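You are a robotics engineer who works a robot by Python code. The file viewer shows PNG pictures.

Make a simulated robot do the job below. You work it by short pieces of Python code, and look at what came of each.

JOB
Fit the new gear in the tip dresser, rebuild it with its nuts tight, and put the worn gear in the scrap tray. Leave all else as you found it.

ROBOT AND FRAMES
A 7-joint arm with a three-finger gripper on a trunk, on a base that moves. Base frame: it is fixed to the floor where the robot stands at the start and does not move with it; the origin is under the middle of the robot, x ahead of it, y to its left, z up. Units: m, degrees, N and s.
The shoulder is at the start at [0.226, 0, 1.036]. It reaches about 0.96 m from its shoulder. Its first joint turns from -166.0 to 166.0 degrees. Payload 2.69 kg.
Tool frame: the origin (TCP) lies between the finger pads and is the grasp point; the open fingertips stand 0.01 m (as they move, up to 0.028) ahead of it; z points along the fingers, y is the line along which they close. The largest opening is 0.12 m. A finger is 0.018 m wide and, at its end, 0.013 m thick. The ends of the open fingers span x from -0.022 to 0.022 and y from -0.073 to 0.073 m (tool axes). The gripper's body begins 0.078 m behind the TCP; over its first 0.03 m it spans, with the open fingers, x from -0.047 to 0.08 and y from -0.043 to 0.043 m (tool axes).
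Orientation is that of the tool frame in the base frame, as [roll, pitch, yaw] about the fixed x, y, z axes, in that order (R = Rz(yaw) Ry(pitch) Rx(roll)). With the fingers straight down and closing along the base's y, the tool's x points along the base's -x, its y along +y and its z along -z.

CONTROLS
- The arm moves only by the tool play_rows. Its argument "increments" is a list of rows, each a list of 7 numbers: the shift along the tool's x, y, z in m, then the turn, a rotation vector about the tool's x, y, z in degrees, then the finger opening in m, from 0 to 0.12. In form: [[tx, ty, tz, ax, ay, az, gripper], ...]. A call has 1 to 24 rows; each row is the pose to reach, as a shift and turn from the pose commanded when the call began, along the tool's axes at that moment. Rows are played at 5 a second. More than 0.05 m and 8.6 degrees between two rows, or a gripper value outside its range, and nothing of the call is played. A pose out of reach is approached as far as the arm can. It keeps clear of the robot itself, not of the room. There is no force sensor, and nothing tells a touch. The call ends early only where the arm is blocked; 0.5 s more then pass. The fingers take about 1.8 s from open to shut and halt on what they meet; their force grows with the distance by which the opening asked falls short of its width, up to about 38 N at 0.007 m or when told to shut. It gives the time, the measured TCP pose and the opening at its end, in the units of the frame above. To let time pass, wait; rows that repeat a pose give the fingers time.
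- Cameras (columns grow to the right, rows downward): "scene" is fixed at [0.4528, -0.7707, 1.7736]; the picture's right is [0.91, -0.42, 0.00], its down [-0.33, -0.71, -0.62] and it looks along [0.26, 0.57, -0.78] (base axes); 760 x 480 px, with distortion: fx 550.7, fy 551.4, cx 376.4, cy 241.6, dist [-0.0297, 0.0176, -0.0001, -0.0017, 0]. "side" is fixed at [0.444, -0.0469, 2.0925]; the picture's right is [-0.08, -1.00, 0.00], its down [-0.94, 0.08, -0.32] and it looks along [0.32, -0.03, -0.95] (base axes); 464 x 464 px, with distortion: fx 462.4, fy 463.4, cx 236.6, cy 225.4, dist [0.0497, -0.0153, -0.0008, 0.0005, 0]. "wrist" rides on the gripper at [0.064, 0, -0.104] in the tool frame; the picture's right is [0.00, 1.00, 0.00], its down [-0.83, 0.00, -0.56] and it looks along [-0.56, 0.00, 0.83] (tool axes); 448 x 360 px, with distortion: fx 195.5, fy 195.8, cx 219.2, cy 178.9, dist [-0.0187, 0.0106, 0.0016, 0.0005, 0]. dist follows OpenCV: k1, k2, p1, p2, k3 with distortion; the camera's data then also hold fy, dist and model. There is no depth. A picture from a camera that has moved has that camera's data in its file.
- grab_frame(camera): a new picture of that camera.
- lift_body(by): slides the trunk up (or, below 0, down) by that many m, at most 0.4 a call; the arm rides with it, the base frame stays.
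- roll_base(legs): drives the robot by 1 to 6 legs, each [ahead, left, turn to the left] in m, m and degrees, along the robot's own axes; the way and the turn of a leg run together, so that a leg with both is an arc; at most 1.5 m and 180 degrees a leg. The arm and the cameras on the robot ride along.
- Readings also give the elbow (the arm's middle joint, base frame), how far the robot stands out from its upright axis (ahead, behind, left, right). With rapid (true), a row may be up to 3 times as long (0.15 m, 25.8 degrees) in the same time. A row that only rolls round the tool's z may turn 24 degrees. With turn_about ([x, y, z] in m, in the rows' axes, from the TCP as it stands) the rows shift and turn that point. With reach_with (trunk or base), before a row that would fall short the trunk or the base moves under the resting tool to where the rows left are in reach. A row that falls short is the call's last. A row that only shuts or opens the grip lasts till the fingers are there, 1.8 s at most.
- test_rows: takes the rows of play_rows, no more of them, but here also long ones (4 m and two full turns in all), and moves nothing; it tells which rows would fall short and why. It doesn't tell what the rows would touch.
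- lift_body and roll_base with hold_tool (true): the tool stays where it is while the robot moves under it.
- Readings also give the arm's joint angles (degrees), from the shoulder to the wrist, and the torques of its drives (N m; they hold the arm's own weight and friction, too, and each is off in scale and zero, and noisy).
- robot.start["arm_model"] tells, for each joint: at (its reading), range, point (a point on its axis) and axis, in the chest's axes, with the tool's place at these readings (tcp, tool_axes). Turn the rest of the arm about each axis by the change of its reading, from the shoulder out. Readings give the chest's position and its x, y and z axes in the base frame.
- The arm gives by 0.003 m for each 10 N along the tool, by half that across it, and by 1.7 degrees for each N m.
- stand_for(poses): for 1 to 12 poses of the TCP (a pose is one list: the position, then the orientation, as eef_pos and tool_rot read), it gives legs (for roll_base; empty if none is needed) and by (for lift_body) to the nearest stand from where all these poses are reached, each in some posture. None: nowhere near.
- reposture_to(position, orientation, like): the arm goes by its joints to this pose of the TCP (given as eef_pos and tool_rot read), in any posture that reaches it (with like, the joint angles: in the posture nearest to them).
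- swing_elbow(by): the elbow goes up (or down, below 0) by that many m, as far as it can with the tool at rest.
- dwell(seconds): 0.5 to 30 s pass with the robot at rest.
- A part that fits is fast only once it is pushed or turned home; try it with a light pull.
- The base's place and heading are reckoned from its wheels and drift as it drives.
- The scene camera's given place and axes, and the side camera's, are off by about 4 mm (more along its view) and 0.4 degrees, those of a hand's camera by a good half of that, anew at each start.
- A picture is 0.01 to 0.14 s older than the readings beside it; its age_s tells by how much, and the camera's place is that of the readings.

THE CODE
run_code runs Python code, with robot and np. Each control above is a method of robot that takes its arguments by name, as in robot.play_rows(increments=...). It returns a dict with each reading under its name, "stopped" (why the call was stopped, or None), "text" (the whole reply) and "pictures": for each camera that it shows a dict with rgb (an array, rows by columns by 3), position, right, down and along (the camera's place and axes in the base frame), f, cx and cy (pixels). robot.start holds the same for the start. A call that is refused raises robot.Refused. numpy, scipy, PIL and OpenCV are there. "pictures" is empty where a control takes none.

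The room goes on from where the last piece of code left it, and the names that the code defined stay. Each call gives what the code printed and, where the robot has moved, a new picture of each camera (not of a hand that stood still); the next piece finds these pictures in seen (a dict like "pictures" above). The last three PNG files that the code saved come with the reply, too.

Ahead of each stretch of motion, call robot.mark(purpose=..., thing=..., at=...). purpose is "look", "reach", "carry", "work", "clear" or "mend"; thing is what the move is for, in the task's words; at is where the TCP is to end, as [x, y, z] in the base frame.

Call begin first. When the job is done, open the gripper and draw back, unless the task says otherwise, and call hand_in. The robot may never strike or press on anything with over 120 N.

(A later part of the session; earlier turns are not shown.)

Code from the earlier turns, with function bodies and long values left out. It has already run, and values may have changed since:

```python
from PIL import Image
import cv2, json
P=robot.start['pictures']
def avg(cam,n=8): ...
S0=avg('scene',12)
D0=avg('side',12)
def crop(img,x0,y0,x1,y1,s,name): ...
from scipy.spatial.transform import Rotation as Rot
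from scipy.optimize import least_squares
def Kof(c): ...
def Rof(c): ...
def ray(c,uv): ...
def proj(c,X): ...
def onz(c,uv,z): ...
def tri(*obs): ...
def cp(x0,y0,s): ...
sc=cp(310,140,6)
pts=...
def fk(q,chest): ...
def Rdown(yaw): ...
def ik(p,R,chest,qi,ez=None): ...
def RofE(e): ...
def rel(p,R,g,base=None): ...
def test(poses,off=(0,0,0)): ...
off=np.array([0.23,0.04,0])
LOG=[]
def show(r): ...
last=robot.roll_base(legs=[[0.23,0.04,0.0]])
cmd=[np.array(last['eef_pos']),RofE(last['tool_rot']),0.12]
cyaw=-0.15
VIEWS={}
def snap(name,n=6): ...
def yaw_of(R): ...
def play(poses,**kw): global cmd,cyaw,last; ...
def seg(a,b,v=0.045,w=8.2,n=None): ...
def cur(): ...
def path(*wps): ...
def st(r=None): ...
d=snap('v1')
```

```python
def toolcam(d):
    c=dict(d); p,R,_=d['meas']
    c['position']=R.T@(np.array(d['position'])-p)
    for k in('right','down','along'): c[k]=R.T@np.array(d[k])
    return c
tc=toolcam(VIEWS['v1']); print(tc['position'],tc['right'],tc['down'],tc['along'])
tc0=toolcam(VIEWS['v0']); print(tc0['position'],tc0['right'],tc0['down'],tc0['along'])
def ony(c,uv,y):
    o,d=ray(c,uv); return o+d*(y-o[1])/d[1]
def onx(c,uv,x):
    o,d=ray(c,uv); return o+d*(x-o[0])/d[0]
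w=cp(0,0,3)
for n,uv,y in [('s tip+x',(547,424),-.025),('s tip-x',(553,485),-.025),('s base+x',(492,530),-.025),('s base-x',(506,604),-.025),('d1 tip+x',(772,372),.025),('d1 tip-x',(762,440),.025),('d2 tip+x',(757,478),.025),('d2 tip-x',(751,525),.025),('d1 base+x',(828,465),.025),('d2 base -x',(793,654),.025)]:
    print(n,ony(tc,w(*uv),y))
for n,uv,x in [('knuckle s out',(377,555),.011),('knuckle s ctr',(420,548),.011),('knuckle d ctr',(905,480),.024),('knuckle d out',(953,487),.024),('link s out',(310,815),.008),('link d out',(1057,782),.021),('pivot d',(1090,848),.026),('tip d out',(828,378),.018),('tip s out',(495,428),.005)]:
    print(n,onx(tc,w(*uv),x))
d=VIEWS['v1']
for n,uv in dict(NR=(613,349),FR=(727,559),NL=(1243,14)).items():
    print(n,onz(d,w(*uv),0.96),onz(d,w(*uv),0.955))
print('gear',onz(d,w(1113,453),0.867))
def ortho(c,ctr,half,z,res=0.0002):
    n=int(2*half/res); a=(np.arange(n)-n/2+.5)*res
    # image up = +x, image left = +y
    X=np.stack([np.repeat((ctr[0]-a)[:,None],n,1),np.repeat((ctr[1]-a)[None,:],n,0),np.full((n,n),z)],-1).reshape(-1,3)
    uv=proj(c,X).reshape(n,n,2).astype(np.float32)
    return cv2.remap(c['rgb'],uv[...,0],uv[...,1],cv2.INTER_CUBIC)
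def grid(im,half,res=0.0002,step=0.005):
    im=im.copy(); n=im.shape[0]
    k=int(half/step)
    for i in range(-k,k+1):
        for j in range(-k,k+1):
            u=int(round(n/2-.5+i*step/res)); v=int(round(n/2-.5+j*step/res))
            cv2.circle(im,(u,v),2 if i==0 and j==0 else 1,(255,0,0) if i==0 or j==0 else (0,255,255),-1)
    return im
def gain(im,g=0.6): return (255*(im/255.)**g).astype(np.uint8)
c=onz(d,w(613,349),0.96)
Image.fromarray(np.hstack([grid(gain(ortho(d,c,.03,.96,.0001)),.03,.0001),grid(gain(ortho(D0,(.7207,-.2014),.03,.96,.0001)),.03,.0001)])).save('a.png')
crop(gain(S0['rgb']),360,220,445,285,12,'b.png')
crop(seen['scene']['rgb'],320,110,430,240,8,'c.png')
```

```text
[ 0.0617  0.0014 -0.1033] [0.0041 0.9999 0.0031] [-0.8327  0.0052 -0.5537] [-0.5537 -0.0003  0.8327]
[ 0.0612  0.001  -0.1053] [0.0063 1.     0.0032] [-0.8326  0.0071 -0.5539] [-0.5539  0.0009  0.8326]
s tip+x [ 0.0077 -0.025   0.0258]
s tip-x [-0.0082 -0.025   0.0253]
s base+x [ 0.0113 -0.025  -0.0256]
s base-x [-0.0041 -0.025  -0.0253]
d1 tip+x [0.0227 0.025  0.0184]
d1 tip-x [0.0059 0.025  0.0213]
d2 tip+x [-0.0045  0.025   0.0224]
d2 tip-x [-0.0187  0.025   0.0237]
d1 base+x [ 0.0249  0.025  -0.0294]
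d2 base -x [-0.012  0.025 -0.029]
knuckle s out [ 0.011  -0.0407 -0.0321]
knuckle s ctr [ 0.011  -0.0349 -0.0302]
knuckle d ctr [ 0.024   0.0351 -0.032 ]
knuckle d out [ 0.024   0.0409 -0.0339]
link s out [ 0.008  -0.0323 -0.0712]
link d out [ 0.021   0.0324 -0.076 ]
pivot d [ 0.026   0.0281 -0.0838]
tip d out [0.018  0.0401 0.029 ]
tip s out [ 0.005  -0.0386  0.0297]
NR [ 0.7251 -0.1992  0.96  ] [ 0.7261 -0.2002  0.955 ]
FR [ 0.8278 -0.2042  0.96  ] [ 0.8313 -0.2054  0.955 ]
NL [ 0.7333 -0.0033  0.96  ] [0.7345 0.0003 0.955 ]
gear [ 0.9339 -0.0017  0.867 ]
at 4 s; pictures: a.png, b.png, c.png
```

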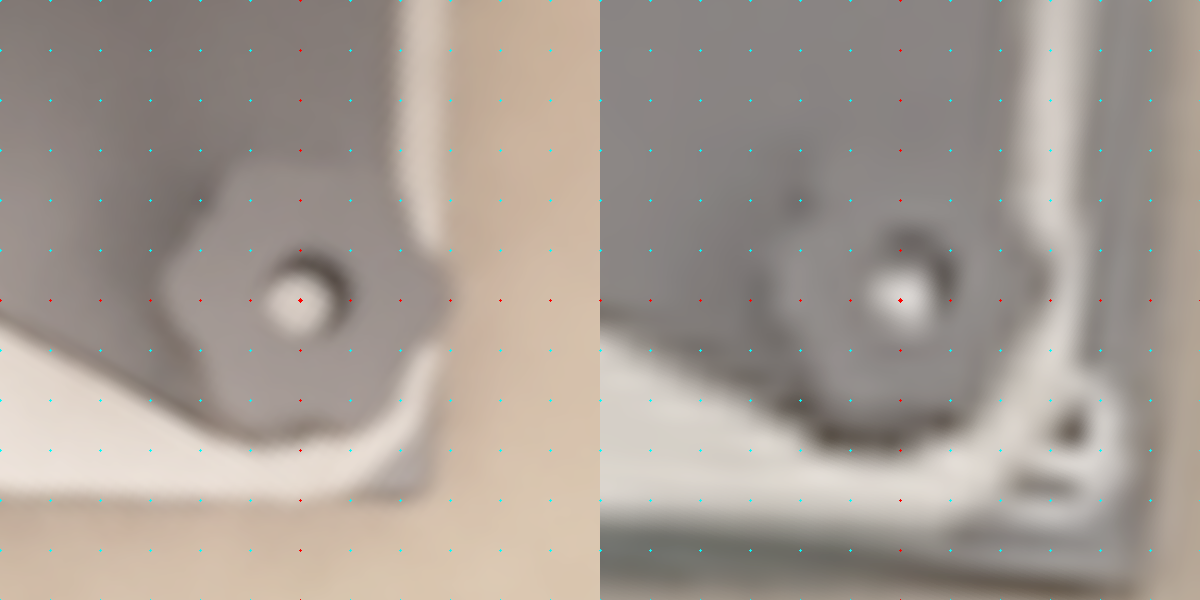

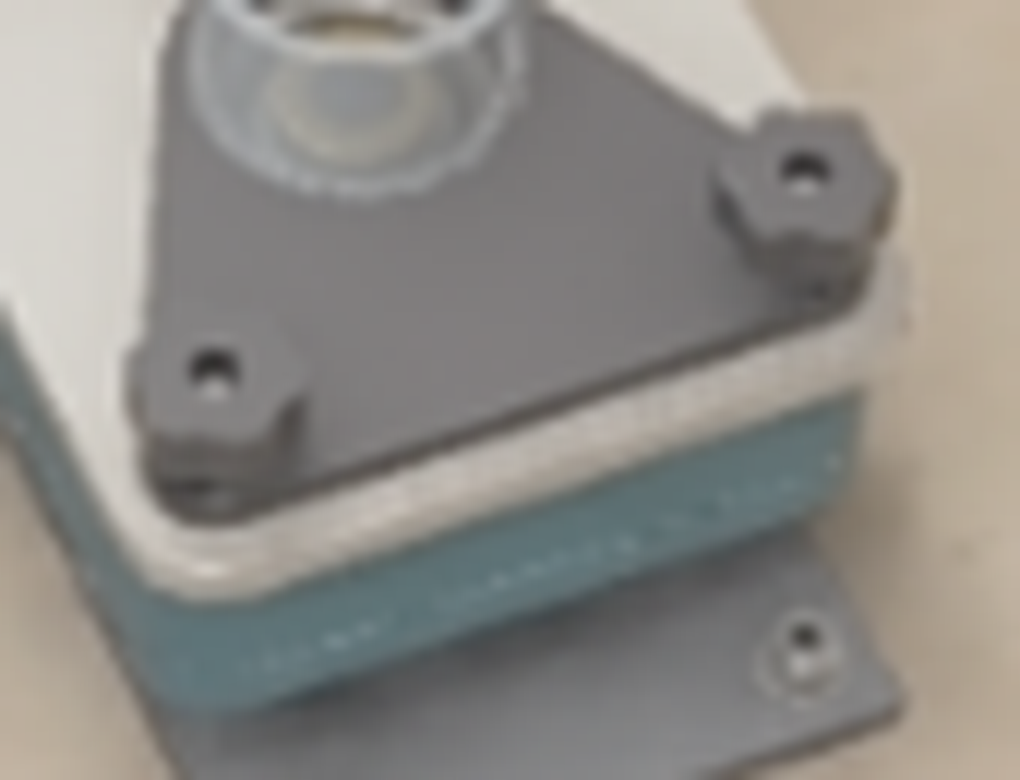

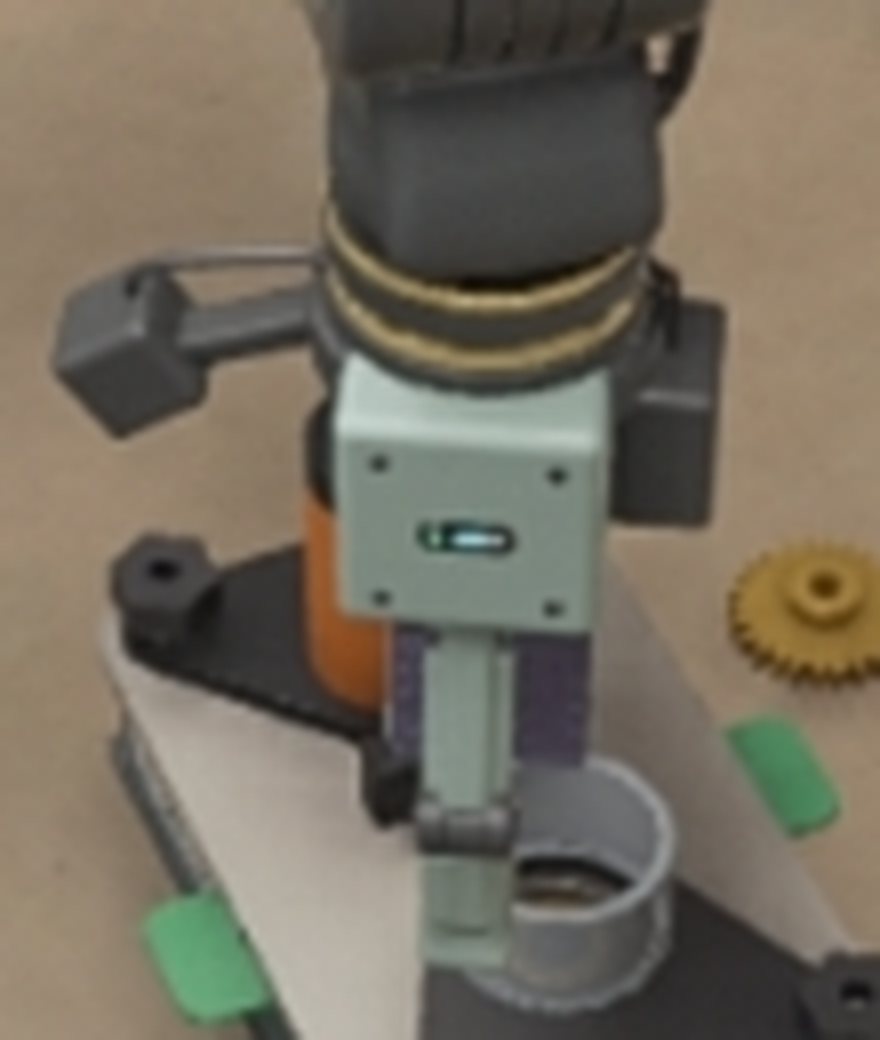

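```python
g=robot.grab_frame(camera='wrist'); print({k:v for k,v in g.items() if k!='pictures'})
for c in [last['pictures'].get('wrist'),g['pictures']['wrist'],seen['wrist'],VIEWS['v1']]:
    if c: print(c['position'],c['right'],c['along'],c['age_s'])
print(last['text'])
r=robot.test_rows(increments=[[0,0,0,0,0,0,0.05]]); print(r.keys())
p,R,_=fk(np.array(last['joint angles']),np.array(last['chest position'])); print(p)
print(cmd[0]+cmd[1]@np.array([.064,0,-.104]))
print(np.array(P['wrist']['position']),np.array(robot.start['eef_pos'])+RofE(robot.start['tool_rot'])@np.array([.064,0,-.104]))
print(VIEWS['v0']['position'],VIEWS['v0']['meas'][0]+VIEWS['v0']['meas'][1]@np.array([.064,0,-.104]))
```

```text
{'stopped': None, 'text': 'taken', 'taken': ''}
[ 0.682  -0.1556  1.1707] [ 0.4949  0.8689 -0.0013] [ 0.4793 -0.2743 -0.8337] 0.031
[ 0.682  -0.1556  1.1707] [ 0.4949  0.8689 -0.0013] [ 0.4793 -0.2743 -0.8337] 0.031
[ 0.682  -0.1556  1.1707] [ 0.4949  0.8689 -0.0013] [ 0.4793 -0.2743 -0.8337] 0.031
clock: 4.2
eef_pos: [0.7347, -0.1873, 1.0673]
tool_rot: [179.9, -0.1, 150.1]
grip_width: 0.0498
joint angles: [-24.1, 109.6, 58.8, 114.2, 57.7, 108.0, 108.9]
joint torques: [0.31, 14.96, -8.06, -3.91, 0.12, 0.15, -0.15]
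elbow: [0.7723, 0.1466, 1.1755]
joints allow a turn about the tool's z of: [60.0, -290.0]
trunk travel left (down, up): [-0.613, 0.0]
robot x, y, heading: [0.2302, 0.0387, 0.1]
stands out: [0.612, 0.306, 0.306, 0.306]
chest position: [0.3542, 0.0395, 1.0362]
chest axes: [[1.0, -0.0013, 0.0], [0.0013, 1.0, -0.0001], [0.0, 0.0001, 1.0]]
dict_keys(['stopped', 'text', 'every row is in reach', 'pictures'])
[ 0.7361 -0.188   1.0674]
[ 0.6796 -0.158   1.174 ]
[ 0.2299 -0.4259  1.2176] [ 0.2286 -0.4252  1.2168]
[ 0.4571 -0.385   1.2176] [ 0.4543 -0.386   1.2163]
at 4 s; pictures: scene, wrist, side
```

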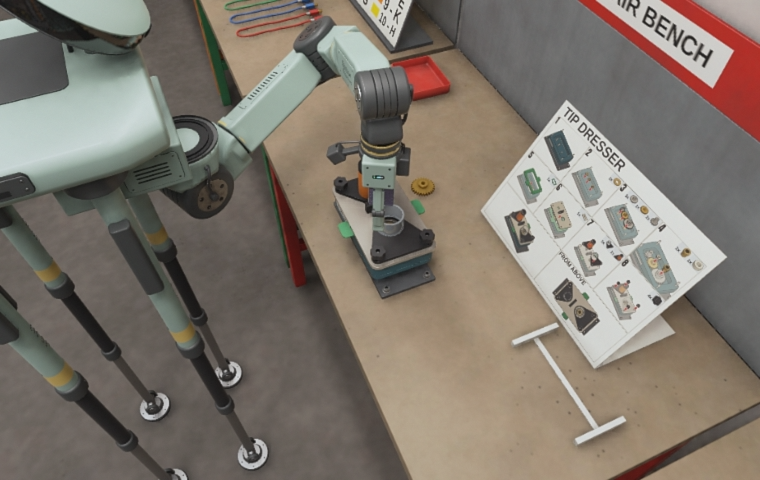

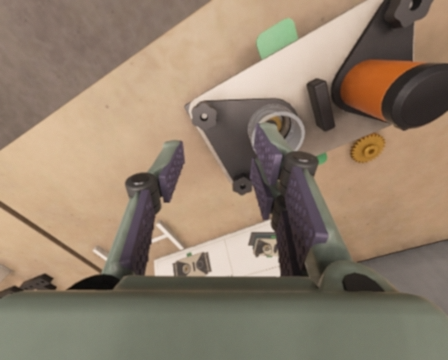

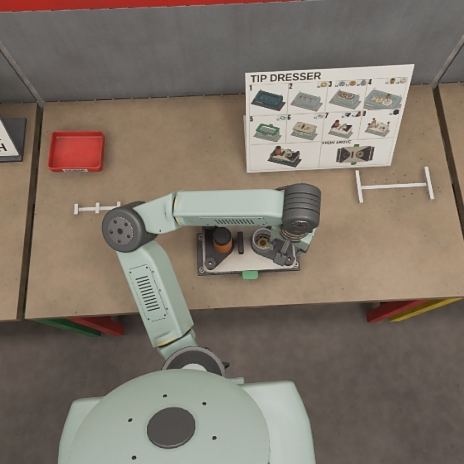

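```python
cmd[0]=np.array([0.7351,-0.1875,1.0672])
play(path(((0.7256,-0.2000,1.002),-32,0.040,dict(v=0.025))))
st(); d=snap('v2'); crop(gain(d['rgb'],.7),120,60,360,260,5,'a.png')
print(toolcam(d)['position'], d['position']-(cmd[0]+cmd[1]@np.array([.0619,.0006,-.1045])))
crop(gain(VIEWS['v0']['rgb'],.7),20,120,440,260,3.5,'b.png')
```

```text
t 5.2 pos [0.7275, -0.2013, 1.0034] err mm [ 1.9 -1.3  1.4] yaw -32.0 rot err [0.1 0.  0.3] g 0.0397 q7 107.6 tau [-0.57, 13.9, -9.0, -3.79, -0.07, -0.03, -0.04]
[ 0.0625  0.0004 -0.1049] [ 0.0012 -0.0017  0.0019]
at 5 s; pictures: scene, wrist, side, a.png, b.png
```

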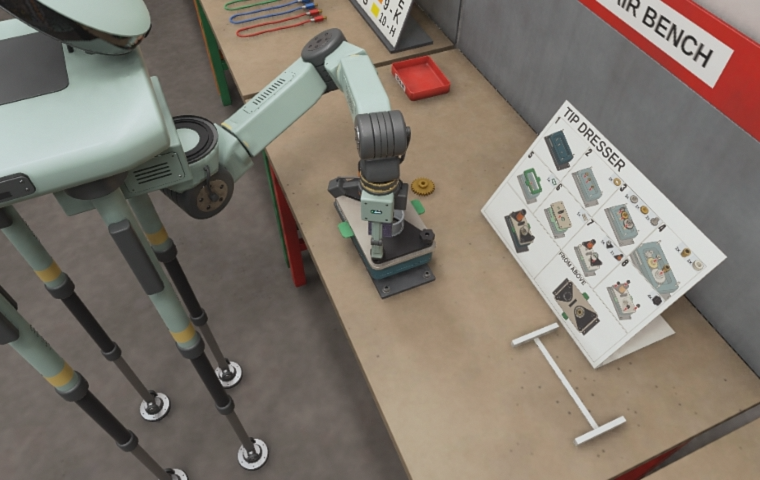

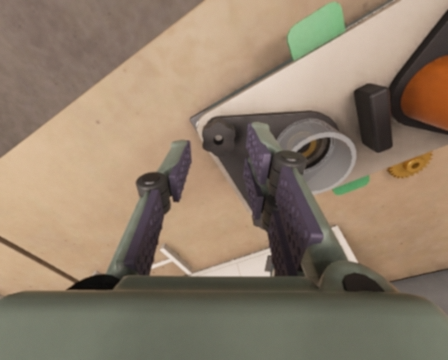

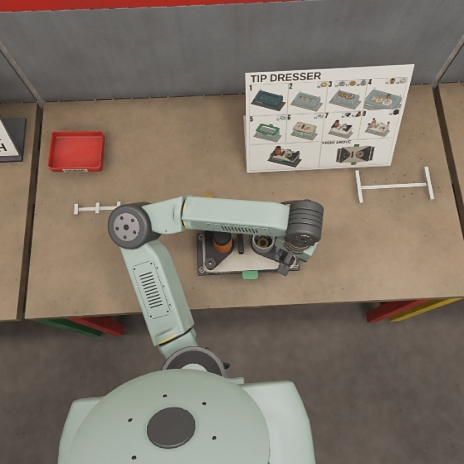

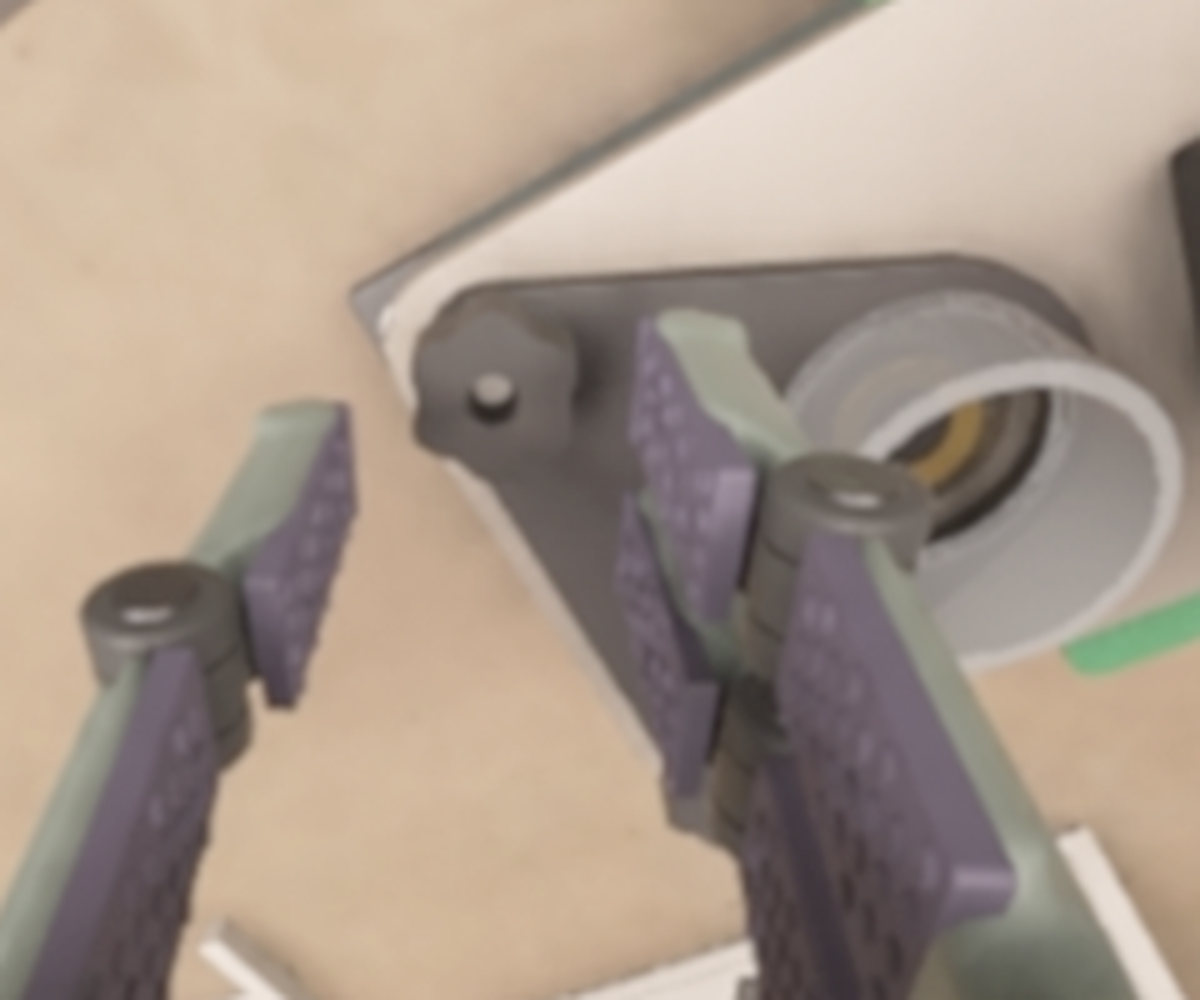

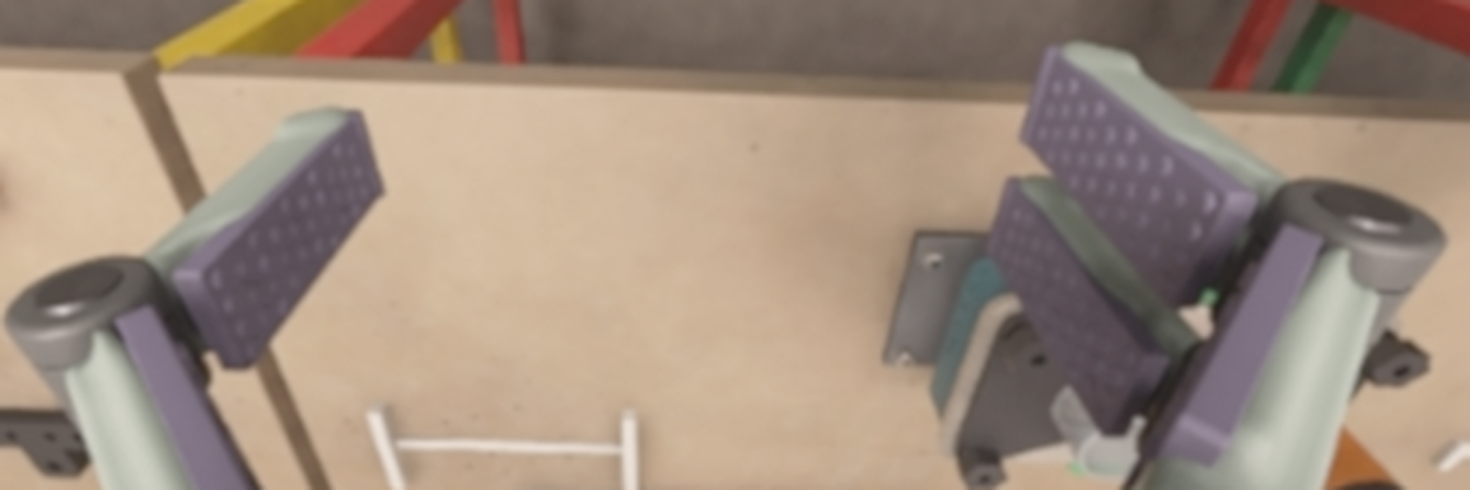

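```python
a=cp(20,120,3.5); b=cp(120,60,5)
obsO=[a(358,112),a(384,190),a(1050,50),a(1021,138),a(1009,180),a(987,243)]
obsC=[b(348,405),b(357,508),b(642,322),b(628,440),b(624,500),b(615,580)]
tcs=[toolcam(VIEWS[k]) for k in('v0','v1','v2')]
R0=Rot.from_matrix([Rof(t) for t in tcs]).mean().as_matrix(); p0=np.mean([t['position'] for t in tcs],0)
def mkcam(p,R,src=VIEWS['v1']):
    c=dict(src); c['position']=np.array(p); c['right'],c['down'],c['along']=R; return c
def res(x):
    c=mkcam(p0+x[:3],R0@Rot.from_rotvec(x[3:6]).as_matrix()); hw,off,z1,z2=x[6:10]; r=[]
    for obs,h,z in((obsO,.06,z1),(obsC,.02,z2)):
        X=[(hw,-h,z),(-hw,-h,z),(off+hw,h,z),(off-hw,h,z),(-off+hw,h,z),(-off-hw,h,z)]
        r+=list(((proj(c,X)-obs)/.4).ravel())
    r+=list(x[:3]/.002)+list(x[3:6]/np.radians(.25))+[(z1-.01)/.001,(z2-.028)/.001]
    return r
s=least_squares(res,[0,0,0,0,0,0,.009,.013,.01,.028]); print(p0,s.x,np.round(s.fun,1))
HEp=p0+s.x[:3]; HER=R0@Rot.from_rotvec(s.x[3:6]).as_matrix(); print(HEp)
def wcam(d,pose=None):
    p,R=(pose or d['meas'])[:2]; return mkcam(p+R@HEp,HER@R.T,d)
w=cp(0,0,3)
for f in (lambda d:d, wcam):
    print(tri((f(VIEWS['v1']),w(616,346)),(f(VIEWS['v2']),b(492,398))), onz(f(VIEWS['v2']),b(492,398),.96), onz(f(VIEWS['v1']),w(616,346),.96))
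c=wcam(VIEWS['v2']); print(VIEWS['v2']['meas'][0])
ctr=onz(c,b(492,398),.96)
Image.fromarray(grid(gain(ortho(c,ctr,.03,.96,.0001)),.03,.0001)).save('a.png')
```

```text
[ 0.0618  0.0009 -0.1045] [ 0.0006  0.0001  0.0034 -0.0008  0.0017  0.0033  0.0081  0.0126  0.0099  0.0272] [ 0.8  0.4 -1.9 -0.7 -2.5  1.  -0.  -1.1 -0.5 -1.1  0.5  2.9  0.2  1.8 -0.2  1.3 -0.2  0.3  1.8 -2.5  1.2 -4.4  1.5  1.9  0.3  0.   1.7 -0.2  0.4  0.7 -0.1
 -0.8]
[ 0.0624  0.001  -0.1011]
(array([ 0.7235, -0.1979,  0.9656]), np.float64(0.0013492168438299392)) [ 0.7253 -0.2005  0.96  ] [ 0.7248 -0.1977  0.96  ]
(array([ 0.7226, -0.1971,  0.9665]), np.float64(0.0009784321677123575)) [ 0.7247 -0.1995  0.96  ] [ 0.724  -0.1974  0.96  ]
[ 0.7275 -0.2013  1.0034]
at 5 s; pictures: a.png
```

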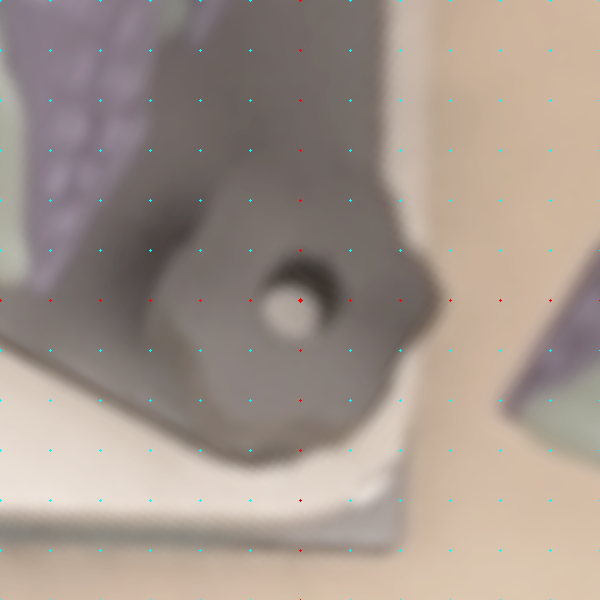

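```python
crop(gain(VIEWS['v2']['rgb'],.7),260,0,448,200,6,'a.png')
crop(gain(VIEWS['v1']['rgb'],.7),170,0,448,210,4.5,'b.png')
crop(gain(D0['rgb'],.7),190,188,310,285,10,'c.png')
```

```text
at 5 s; pictures: a.png, b.png, c.png
```

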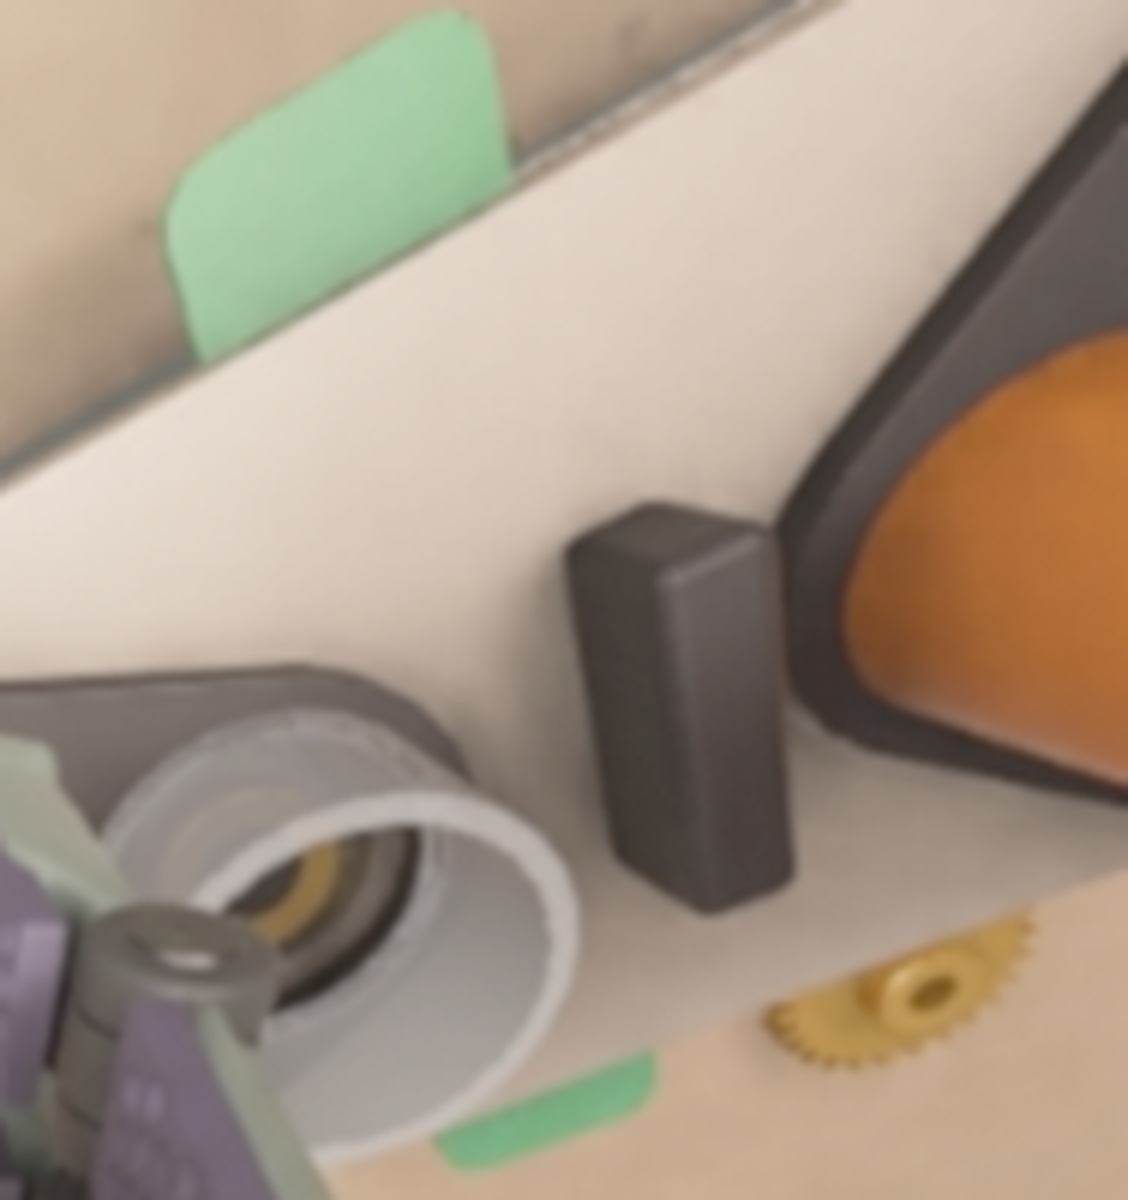

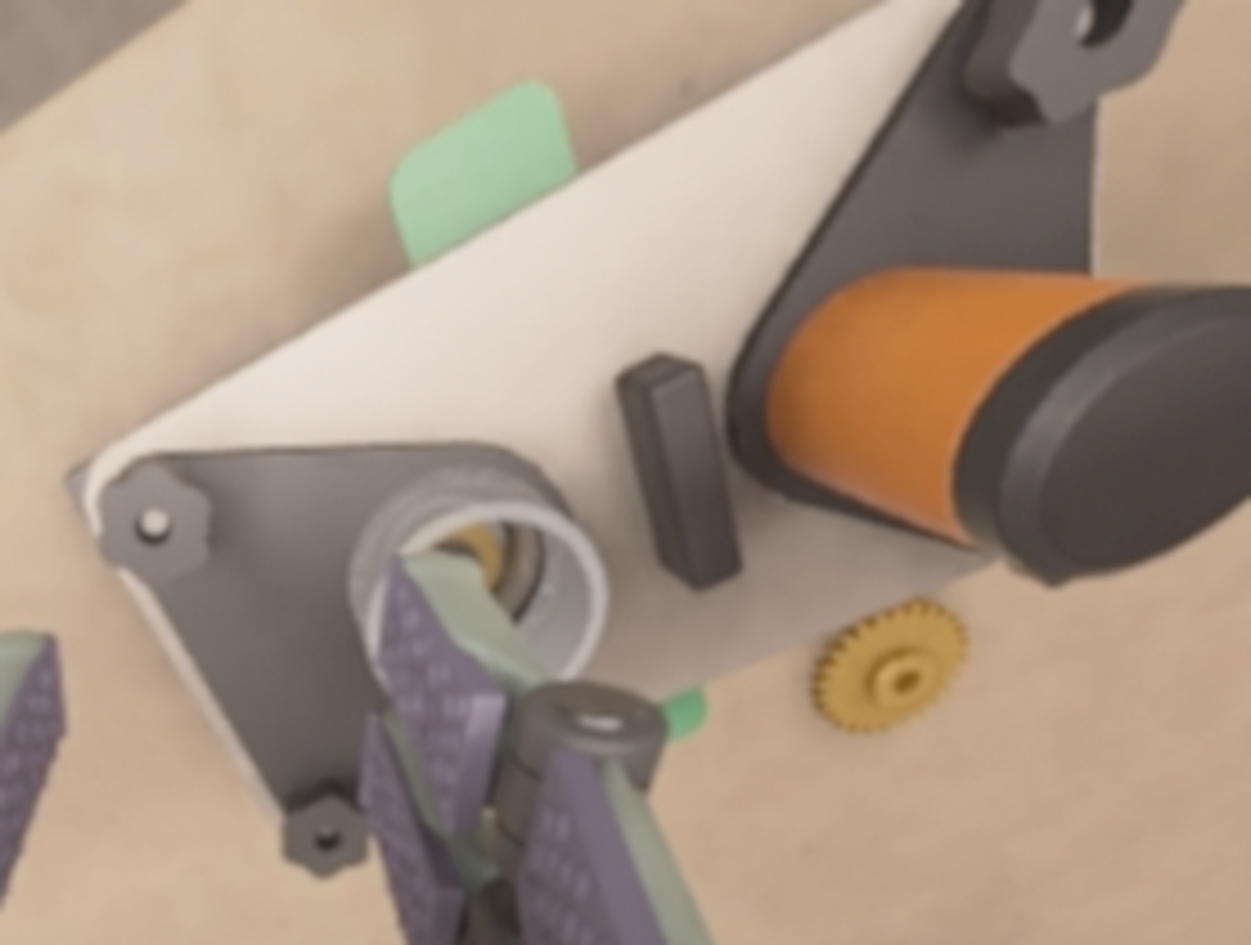

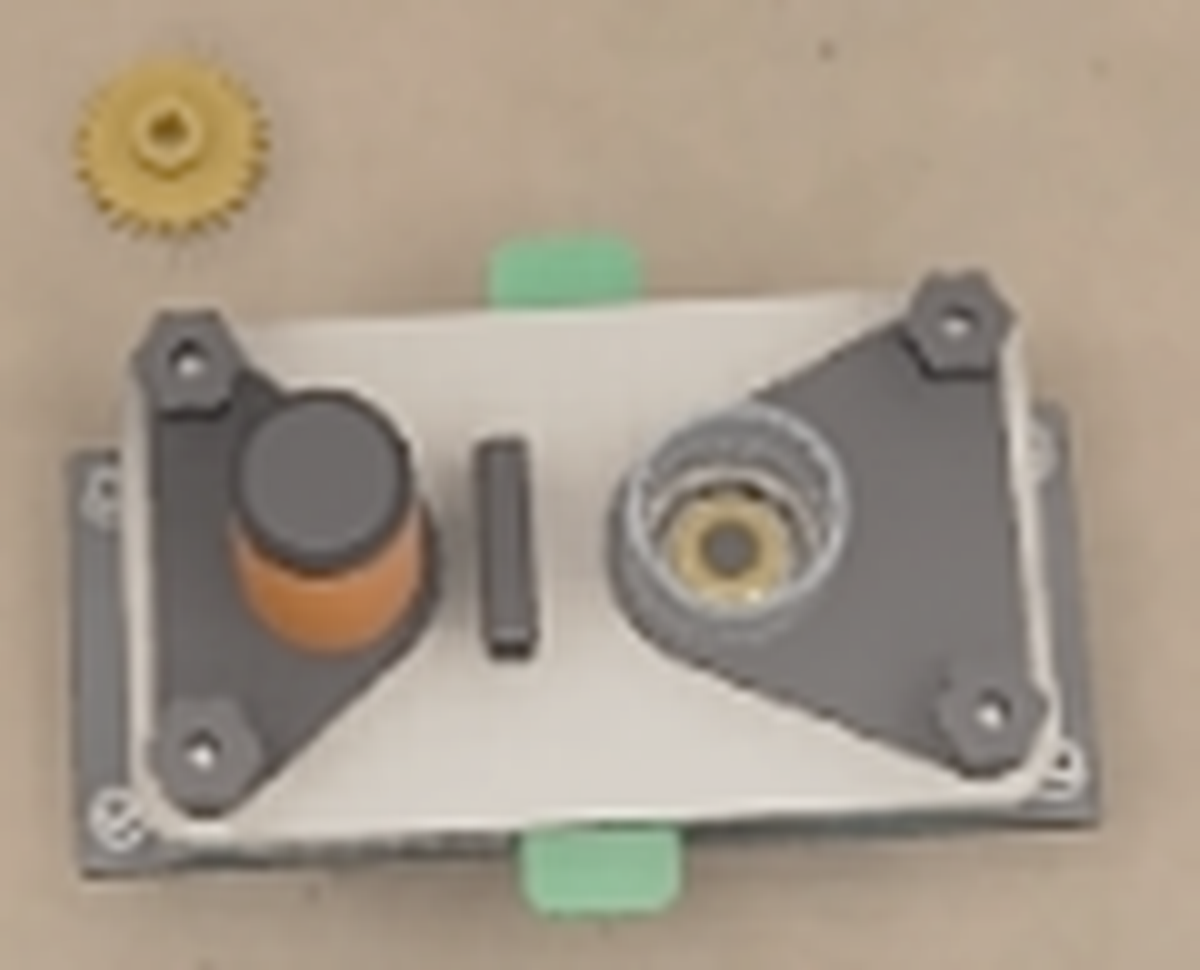

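```python
A2=cp(260,0,6); B1=cp(170,0,4.5); C=cp(190,188,10); b=cp(120,60,5)
OBS={'NR':{'S':sc(406,666),'D':C(992,708),'v1':B1(154,526),'v2':b(492,398)},
'FR':{'S':sc(703,567),'D':C(955,321),'v1':B1(327,839)},
'NL':{'S':sc(183,247),'D':C(202,749),'v1':B1(1103,12)},
'FL':{'S':sc(456,167),'D':C(188,360)},
'gear':{'S':sc(679,259),'D':C(168,128),'v1':B1(906,681),'v2':A2(932,991)},
'baseNR':{'S':sc(435,945),'D':C(1100,820),'v1':B1(66,480),'v2':b(351,296)},
'speck':{'v1':B1(687,88),'v2':A2(630,38),'D':C(312,892)},
'speckA':{'v1':w(321,319),'v2':(98,122)},
'hNR':{'v1':B1(656,391),'v2':A2(668,584),'D':C(532,632)},
'hFR':{'v1':B1(700,588),'v2':A2(712,912),'D':C(524,438)},
'hNL':{'v1':B1(700,368),'v2':A2(765,535),'D':C(486,634)},
'hFL':{'v1':B1(740,569),'v2':A2(793,878),'D':C(478,440)},
'hbase':{'v1':B1(616,381),'v2':A2(567,552)},
'guard':{'S':sc(481,443),'D':C(739,508)},'motor':{'S':sc(356,148),'D':C(323,472)},
'r1L':{'S':pts['r1L'][0],'D':pts['r1L'][1]},'r2RN':{'S':pts['r2RN'][0],'D':pts['r2RN'][1]},'r2LN':{'S':pts['r2LN'][0],'D':pts['r2LN'][1]},
'boardTL':{'S':pts['boardTL'][0],'D':pts['boardTL'][1]},'boardTR':{'S':pts['boardTR'][0],'D':pts['boardTR'][1]}}
def BA(OBS,verbose=True):
    names=sorted({c for o in OBS.values() for c in o}); base={n:(S0 if n=='S' else D0 if n=='D' else wcam(VIEWS[n])) for n in names}
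    keys=list(OBS); X0=np.array([tri(*[(base[c],uv) for c,uv in OBS[k].items()])[0] for k in keys])
    def cams(x):
        return {n:mkcam(base[n]['position']+x[6*i:6*i+3],Rof(base[n])@Rot.from_rotvec(x[6*i+3:6*i+6]).as_matrix().T,base[n]) for i,n in enumerate(names)}
    def f(x):
        cs=cams(x); X=x[6*len(names):].reshape(-1,3); r=[]
        for k,Xi in zip(keys,X):
            for c,uv in OBS[k].items(): r+=list((proj(cs[c],Xi)[0]-uv)/.35)
        for i,n in enumerate(names):
            sp,sr=(.006,.4) if n in 'SD' else (.001,.2)
            r+=list(x[6*i:6*i+3]/sp)+list(x[6*i+3:6*i+6]/np.radians(sr))
        return r
    s=least_squares(f,np.r_[np.zeros(6*len(names)),X0.ravel()],loss='soft_l1',x_scale=.001)
    X=dict(zip(keys,s.x[6*len(names):].reshape(-1,3)))
    if verbose:
        for i,n in enumerate(names): print(n,(s.x[6*i:6*i+3]*1000).round(1),np.degrees(s.x[6*i+3:6*i+6]).round(2))
        for k in keys: print(k,X[k])
        print('rms',np.sqrt(np.mean(s.fun**2)))
    return X,cams(s.x)
X,CAM=BA(OBS)
c=CAM['v2']; Rt=Rof(c).T@HER; pt=c['position']-Rt@HEp; print('tool',pt,'nut in tool',Rt.T@(X['NR']-pt))
```

```text
D [ 2.1 -0.3 -2.5] [ 0.1  -0.02  0.1 ]
S [ 0.6 -3.7  3.5] [-0.14 -0.28  0.13]
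v1 [ 0.6 -0.1 -0.5] [ 0.03 -0.03 -0.06]
v2 [-0.7  0.2  0.5] [-0.03  0.02 -0.01]
NR [ 0.7263 -0.2006  0.9541]
FR [ 0.83   -0.2042  0.9549]
NL [ 0.7324 -0.001   0.9546]
FL [ 0.8366 -0.0041  0.9541]
gear [0.9376 0.0012 0.8606]
baseNR [ 0.7187 -0.2397  0.8526]
speck [ 0.7181 -0.0238  0.8454]
speckA [ 0.6585 -0.347   0.8495]
hNR [ 0.7573 -0.0863  0.9507]
hFR [ 0.808  -0.0884  0.952 ]
hNL [ 0.7571 -0.076   0.9514]
hFL [ 0.8085 -0.0777  0.9515]
hbase [ 0.7566 -0.0874  0.931 ]
guard [ 0.7799 -0.1409  0.9729]
motor [ 0.7835 -0.0372  1.0131]
r1L [0.9478 0.3727 0.852 ]
r2RN [ 0.8912 -0.6363  0.8628]
r2LN [ 0.8977 -0.4362  0.8597]
boardTL [ 1.1695 -0.1272  1.1119]
boardTR [ 1.1544 -0.547   1.1144]
rms 0.4844748787771115
tool [ 0.7268 -0.2011  1.0039] nut in tool [0.0006 0.0001 0.0498]
at 5 s; pictures: none, as the robot has not moved
```

```python
play(path(((0.7252,-0.1996,0.9685),-32,0.040,dict(n=2))))
st(); d=snap('v3'); crop(gain(d['rgb'],.7),160,100,290,210,9,'a.png')
c=wcam(d); print(c['position'],d['position'])
tcam=mkcam(HEp,HER)
print(proj(tcam,[(0,0,z) for z in (.010,.015,.02,.0275)]))
```

```text
t 6.1 pos [0.7266, -0.201, 0.9706] err mm [ 1.4 -1.4  2.1] yaw -32.0 rot err [0.1 0.  0.3] g 0.0397 q7 106.9 tau [-0.64, 14.27, -9.12, -2.7, -0.14, -0.06, -0.14]
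[ 0.6741 -0.1677  1.0718] [ 0.6741 -0.1672  1.0755]
[[217.5047 163.7522]
 [217.5852 160.095 ]
 [217.6608 156.6637]
 [217.766  151.8969]]
at 6 s; pictures: scene, wrist, side, a.png
```

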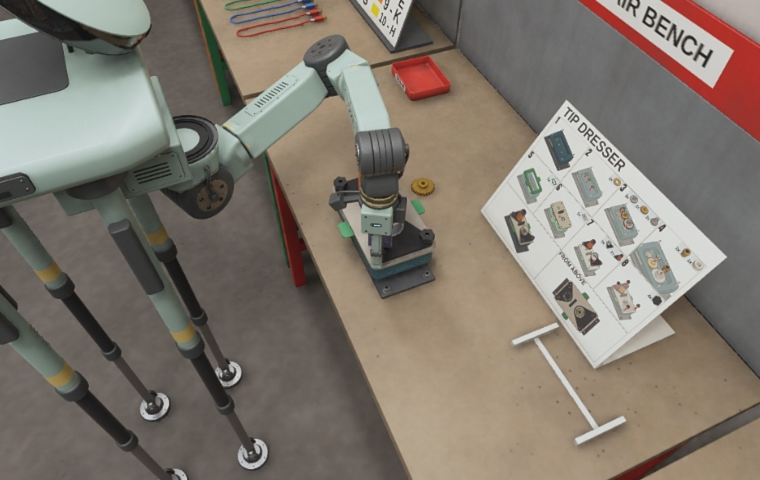

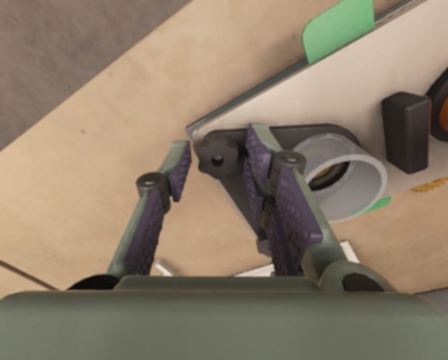

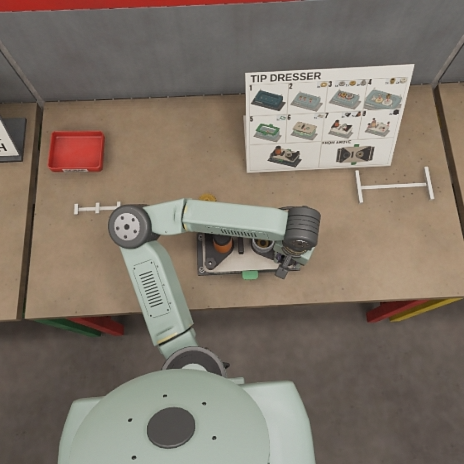

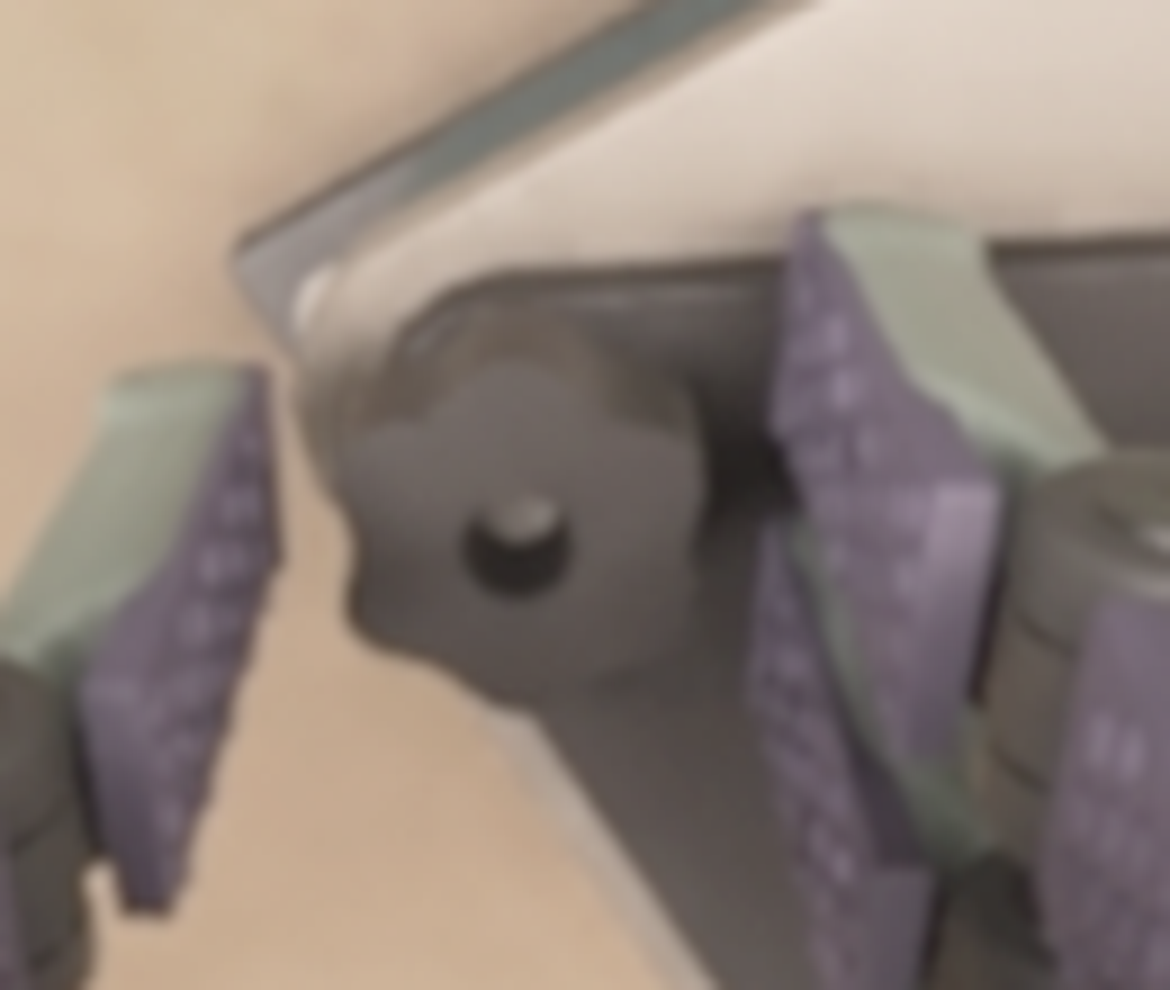

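```python
cmd[0]=cmd[0]+np.array([.0013,-.0012,.0019])
NUT={'NR':np.array([0.7265,-0.2008])}
robot.mark(purpose='work',thing='near right nut',at=[0.7265,-0.2008,0.972])
p=cmd[0].copy()
play([(p,-32,0.016)]); st(); snap('v4')
rows=seg((p,-32,.016),(p,-16,.016),n=2)+seg((p,-16,.016),(p+[0,0,.001],112,.016),w=22)
try: play(rows)
except robot.Refused as e:
    print('refused',e); play([(p,y,g) for _,y,g in rows])
st(); d=snap('v5')
Image.fromarray(np.hstack([cv2.resize(gain(VIEWS[k]['rgb'],.7)[110:210,170:270],None,fx=7,fy=7,interpolation=cv2.INTER_CUBIC) for k in('v4','v5')])).save('a.png')
```

```text
t 7.0 pos [0.7254, -0.2016, 0.9704] err mm [-1.1 -0.8  0. ] yaw -32 rot err [0.1 0.1 0.3] g 0.0277 q7 106.9 tau [-0.94, 14.68, -8.13, -3.47, 0.28, 0.86, -0.11]
t 9.0 pos [0.7267, -0.1992, 0.9707] err mm [ 0.2  1.6 -0.7] yaw 112.0 rot err [-0.1 -0.1  0.1] g 0.0277 q7 -33.5 tau [-0.1, 13.46, -10.76, -4.25, 0.1, -0.95, -0.23]
at 9 s; pictures: scene, wrist, side, a.png
```

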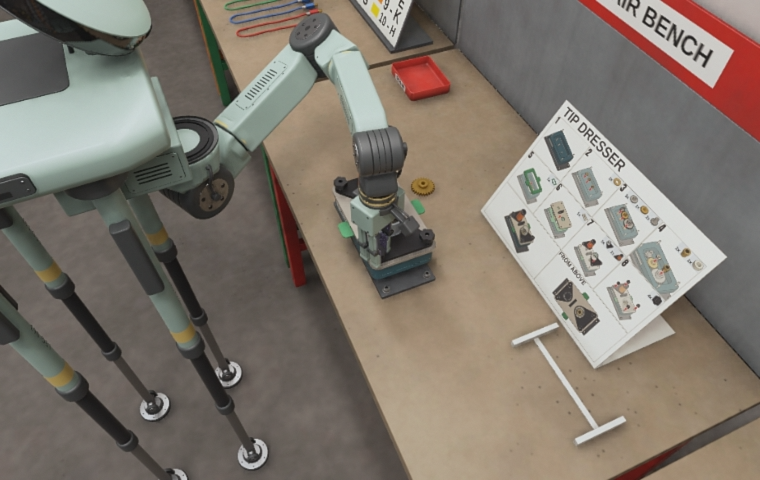

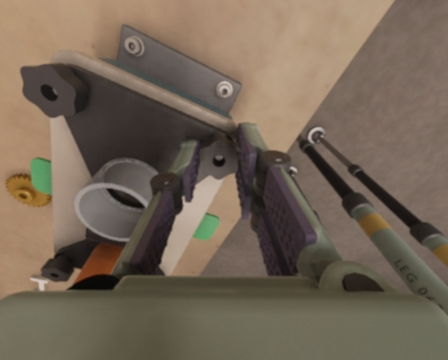

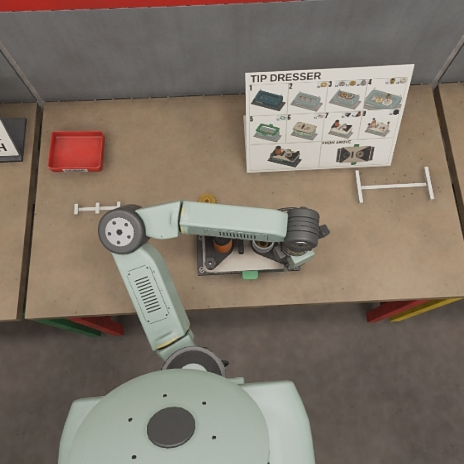

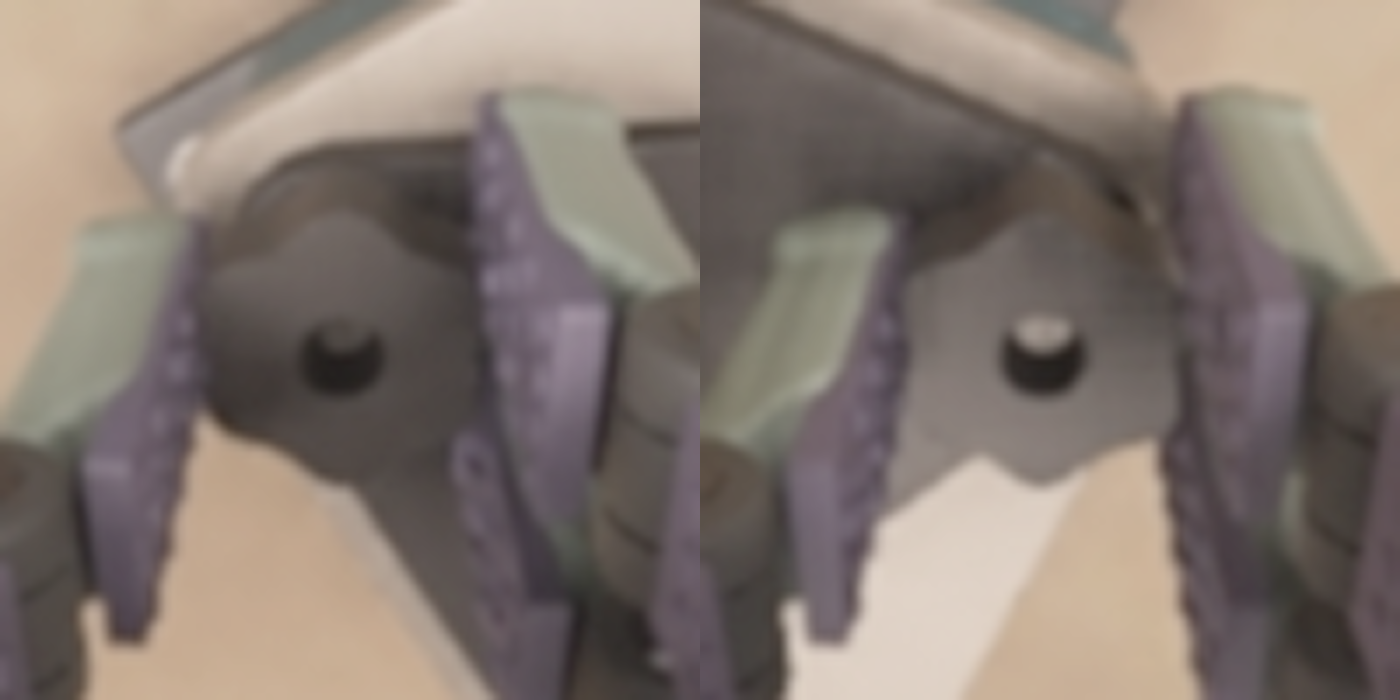

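```python
print([l for l in last['text'].split('\n') if 'allow' in l])
p=cmd[0].copy()
play(seg(cur(),(p+[0,0,.001],248,.016),w=23))
st(); d=snap('v6'); print([l for l in last['text'].split('\n') if 'allow' in l])
def strip(keys,name='a.png',box=(170,110,270,210),s=5):
    Image.fromarray(np.hstack([cv2.resize(gain(VIEWS[k]['rgb'],.7)[box[1]:box[3],box[0]:box[2]],None,fx=s,fy=s,interpolation=cv2.INTER_CUBIC) for k in keys])).save(name)
strip(['v4','v5','v6'],box=(195,135,245,185),s=10)
```

```text
["joints allow a turn about the tool's z of: [210.0, -140.0]"]
t 10.7 pos [0.7242, -0.2011, 0.9725] err mm [-2.3 -0.3  0.1] yaw 248.0 rot err [0.  0.1 0.4] g 0.0277 q7 -168.5 tau [-0.6, 13.83, -8.79, -5.74, 0.69, -0.39, -0.18]
["joints allow a turn about the tool's z of: [350.0, -10.0]"]
at 11 s; pictures: scene, wrist, side, a.png
```

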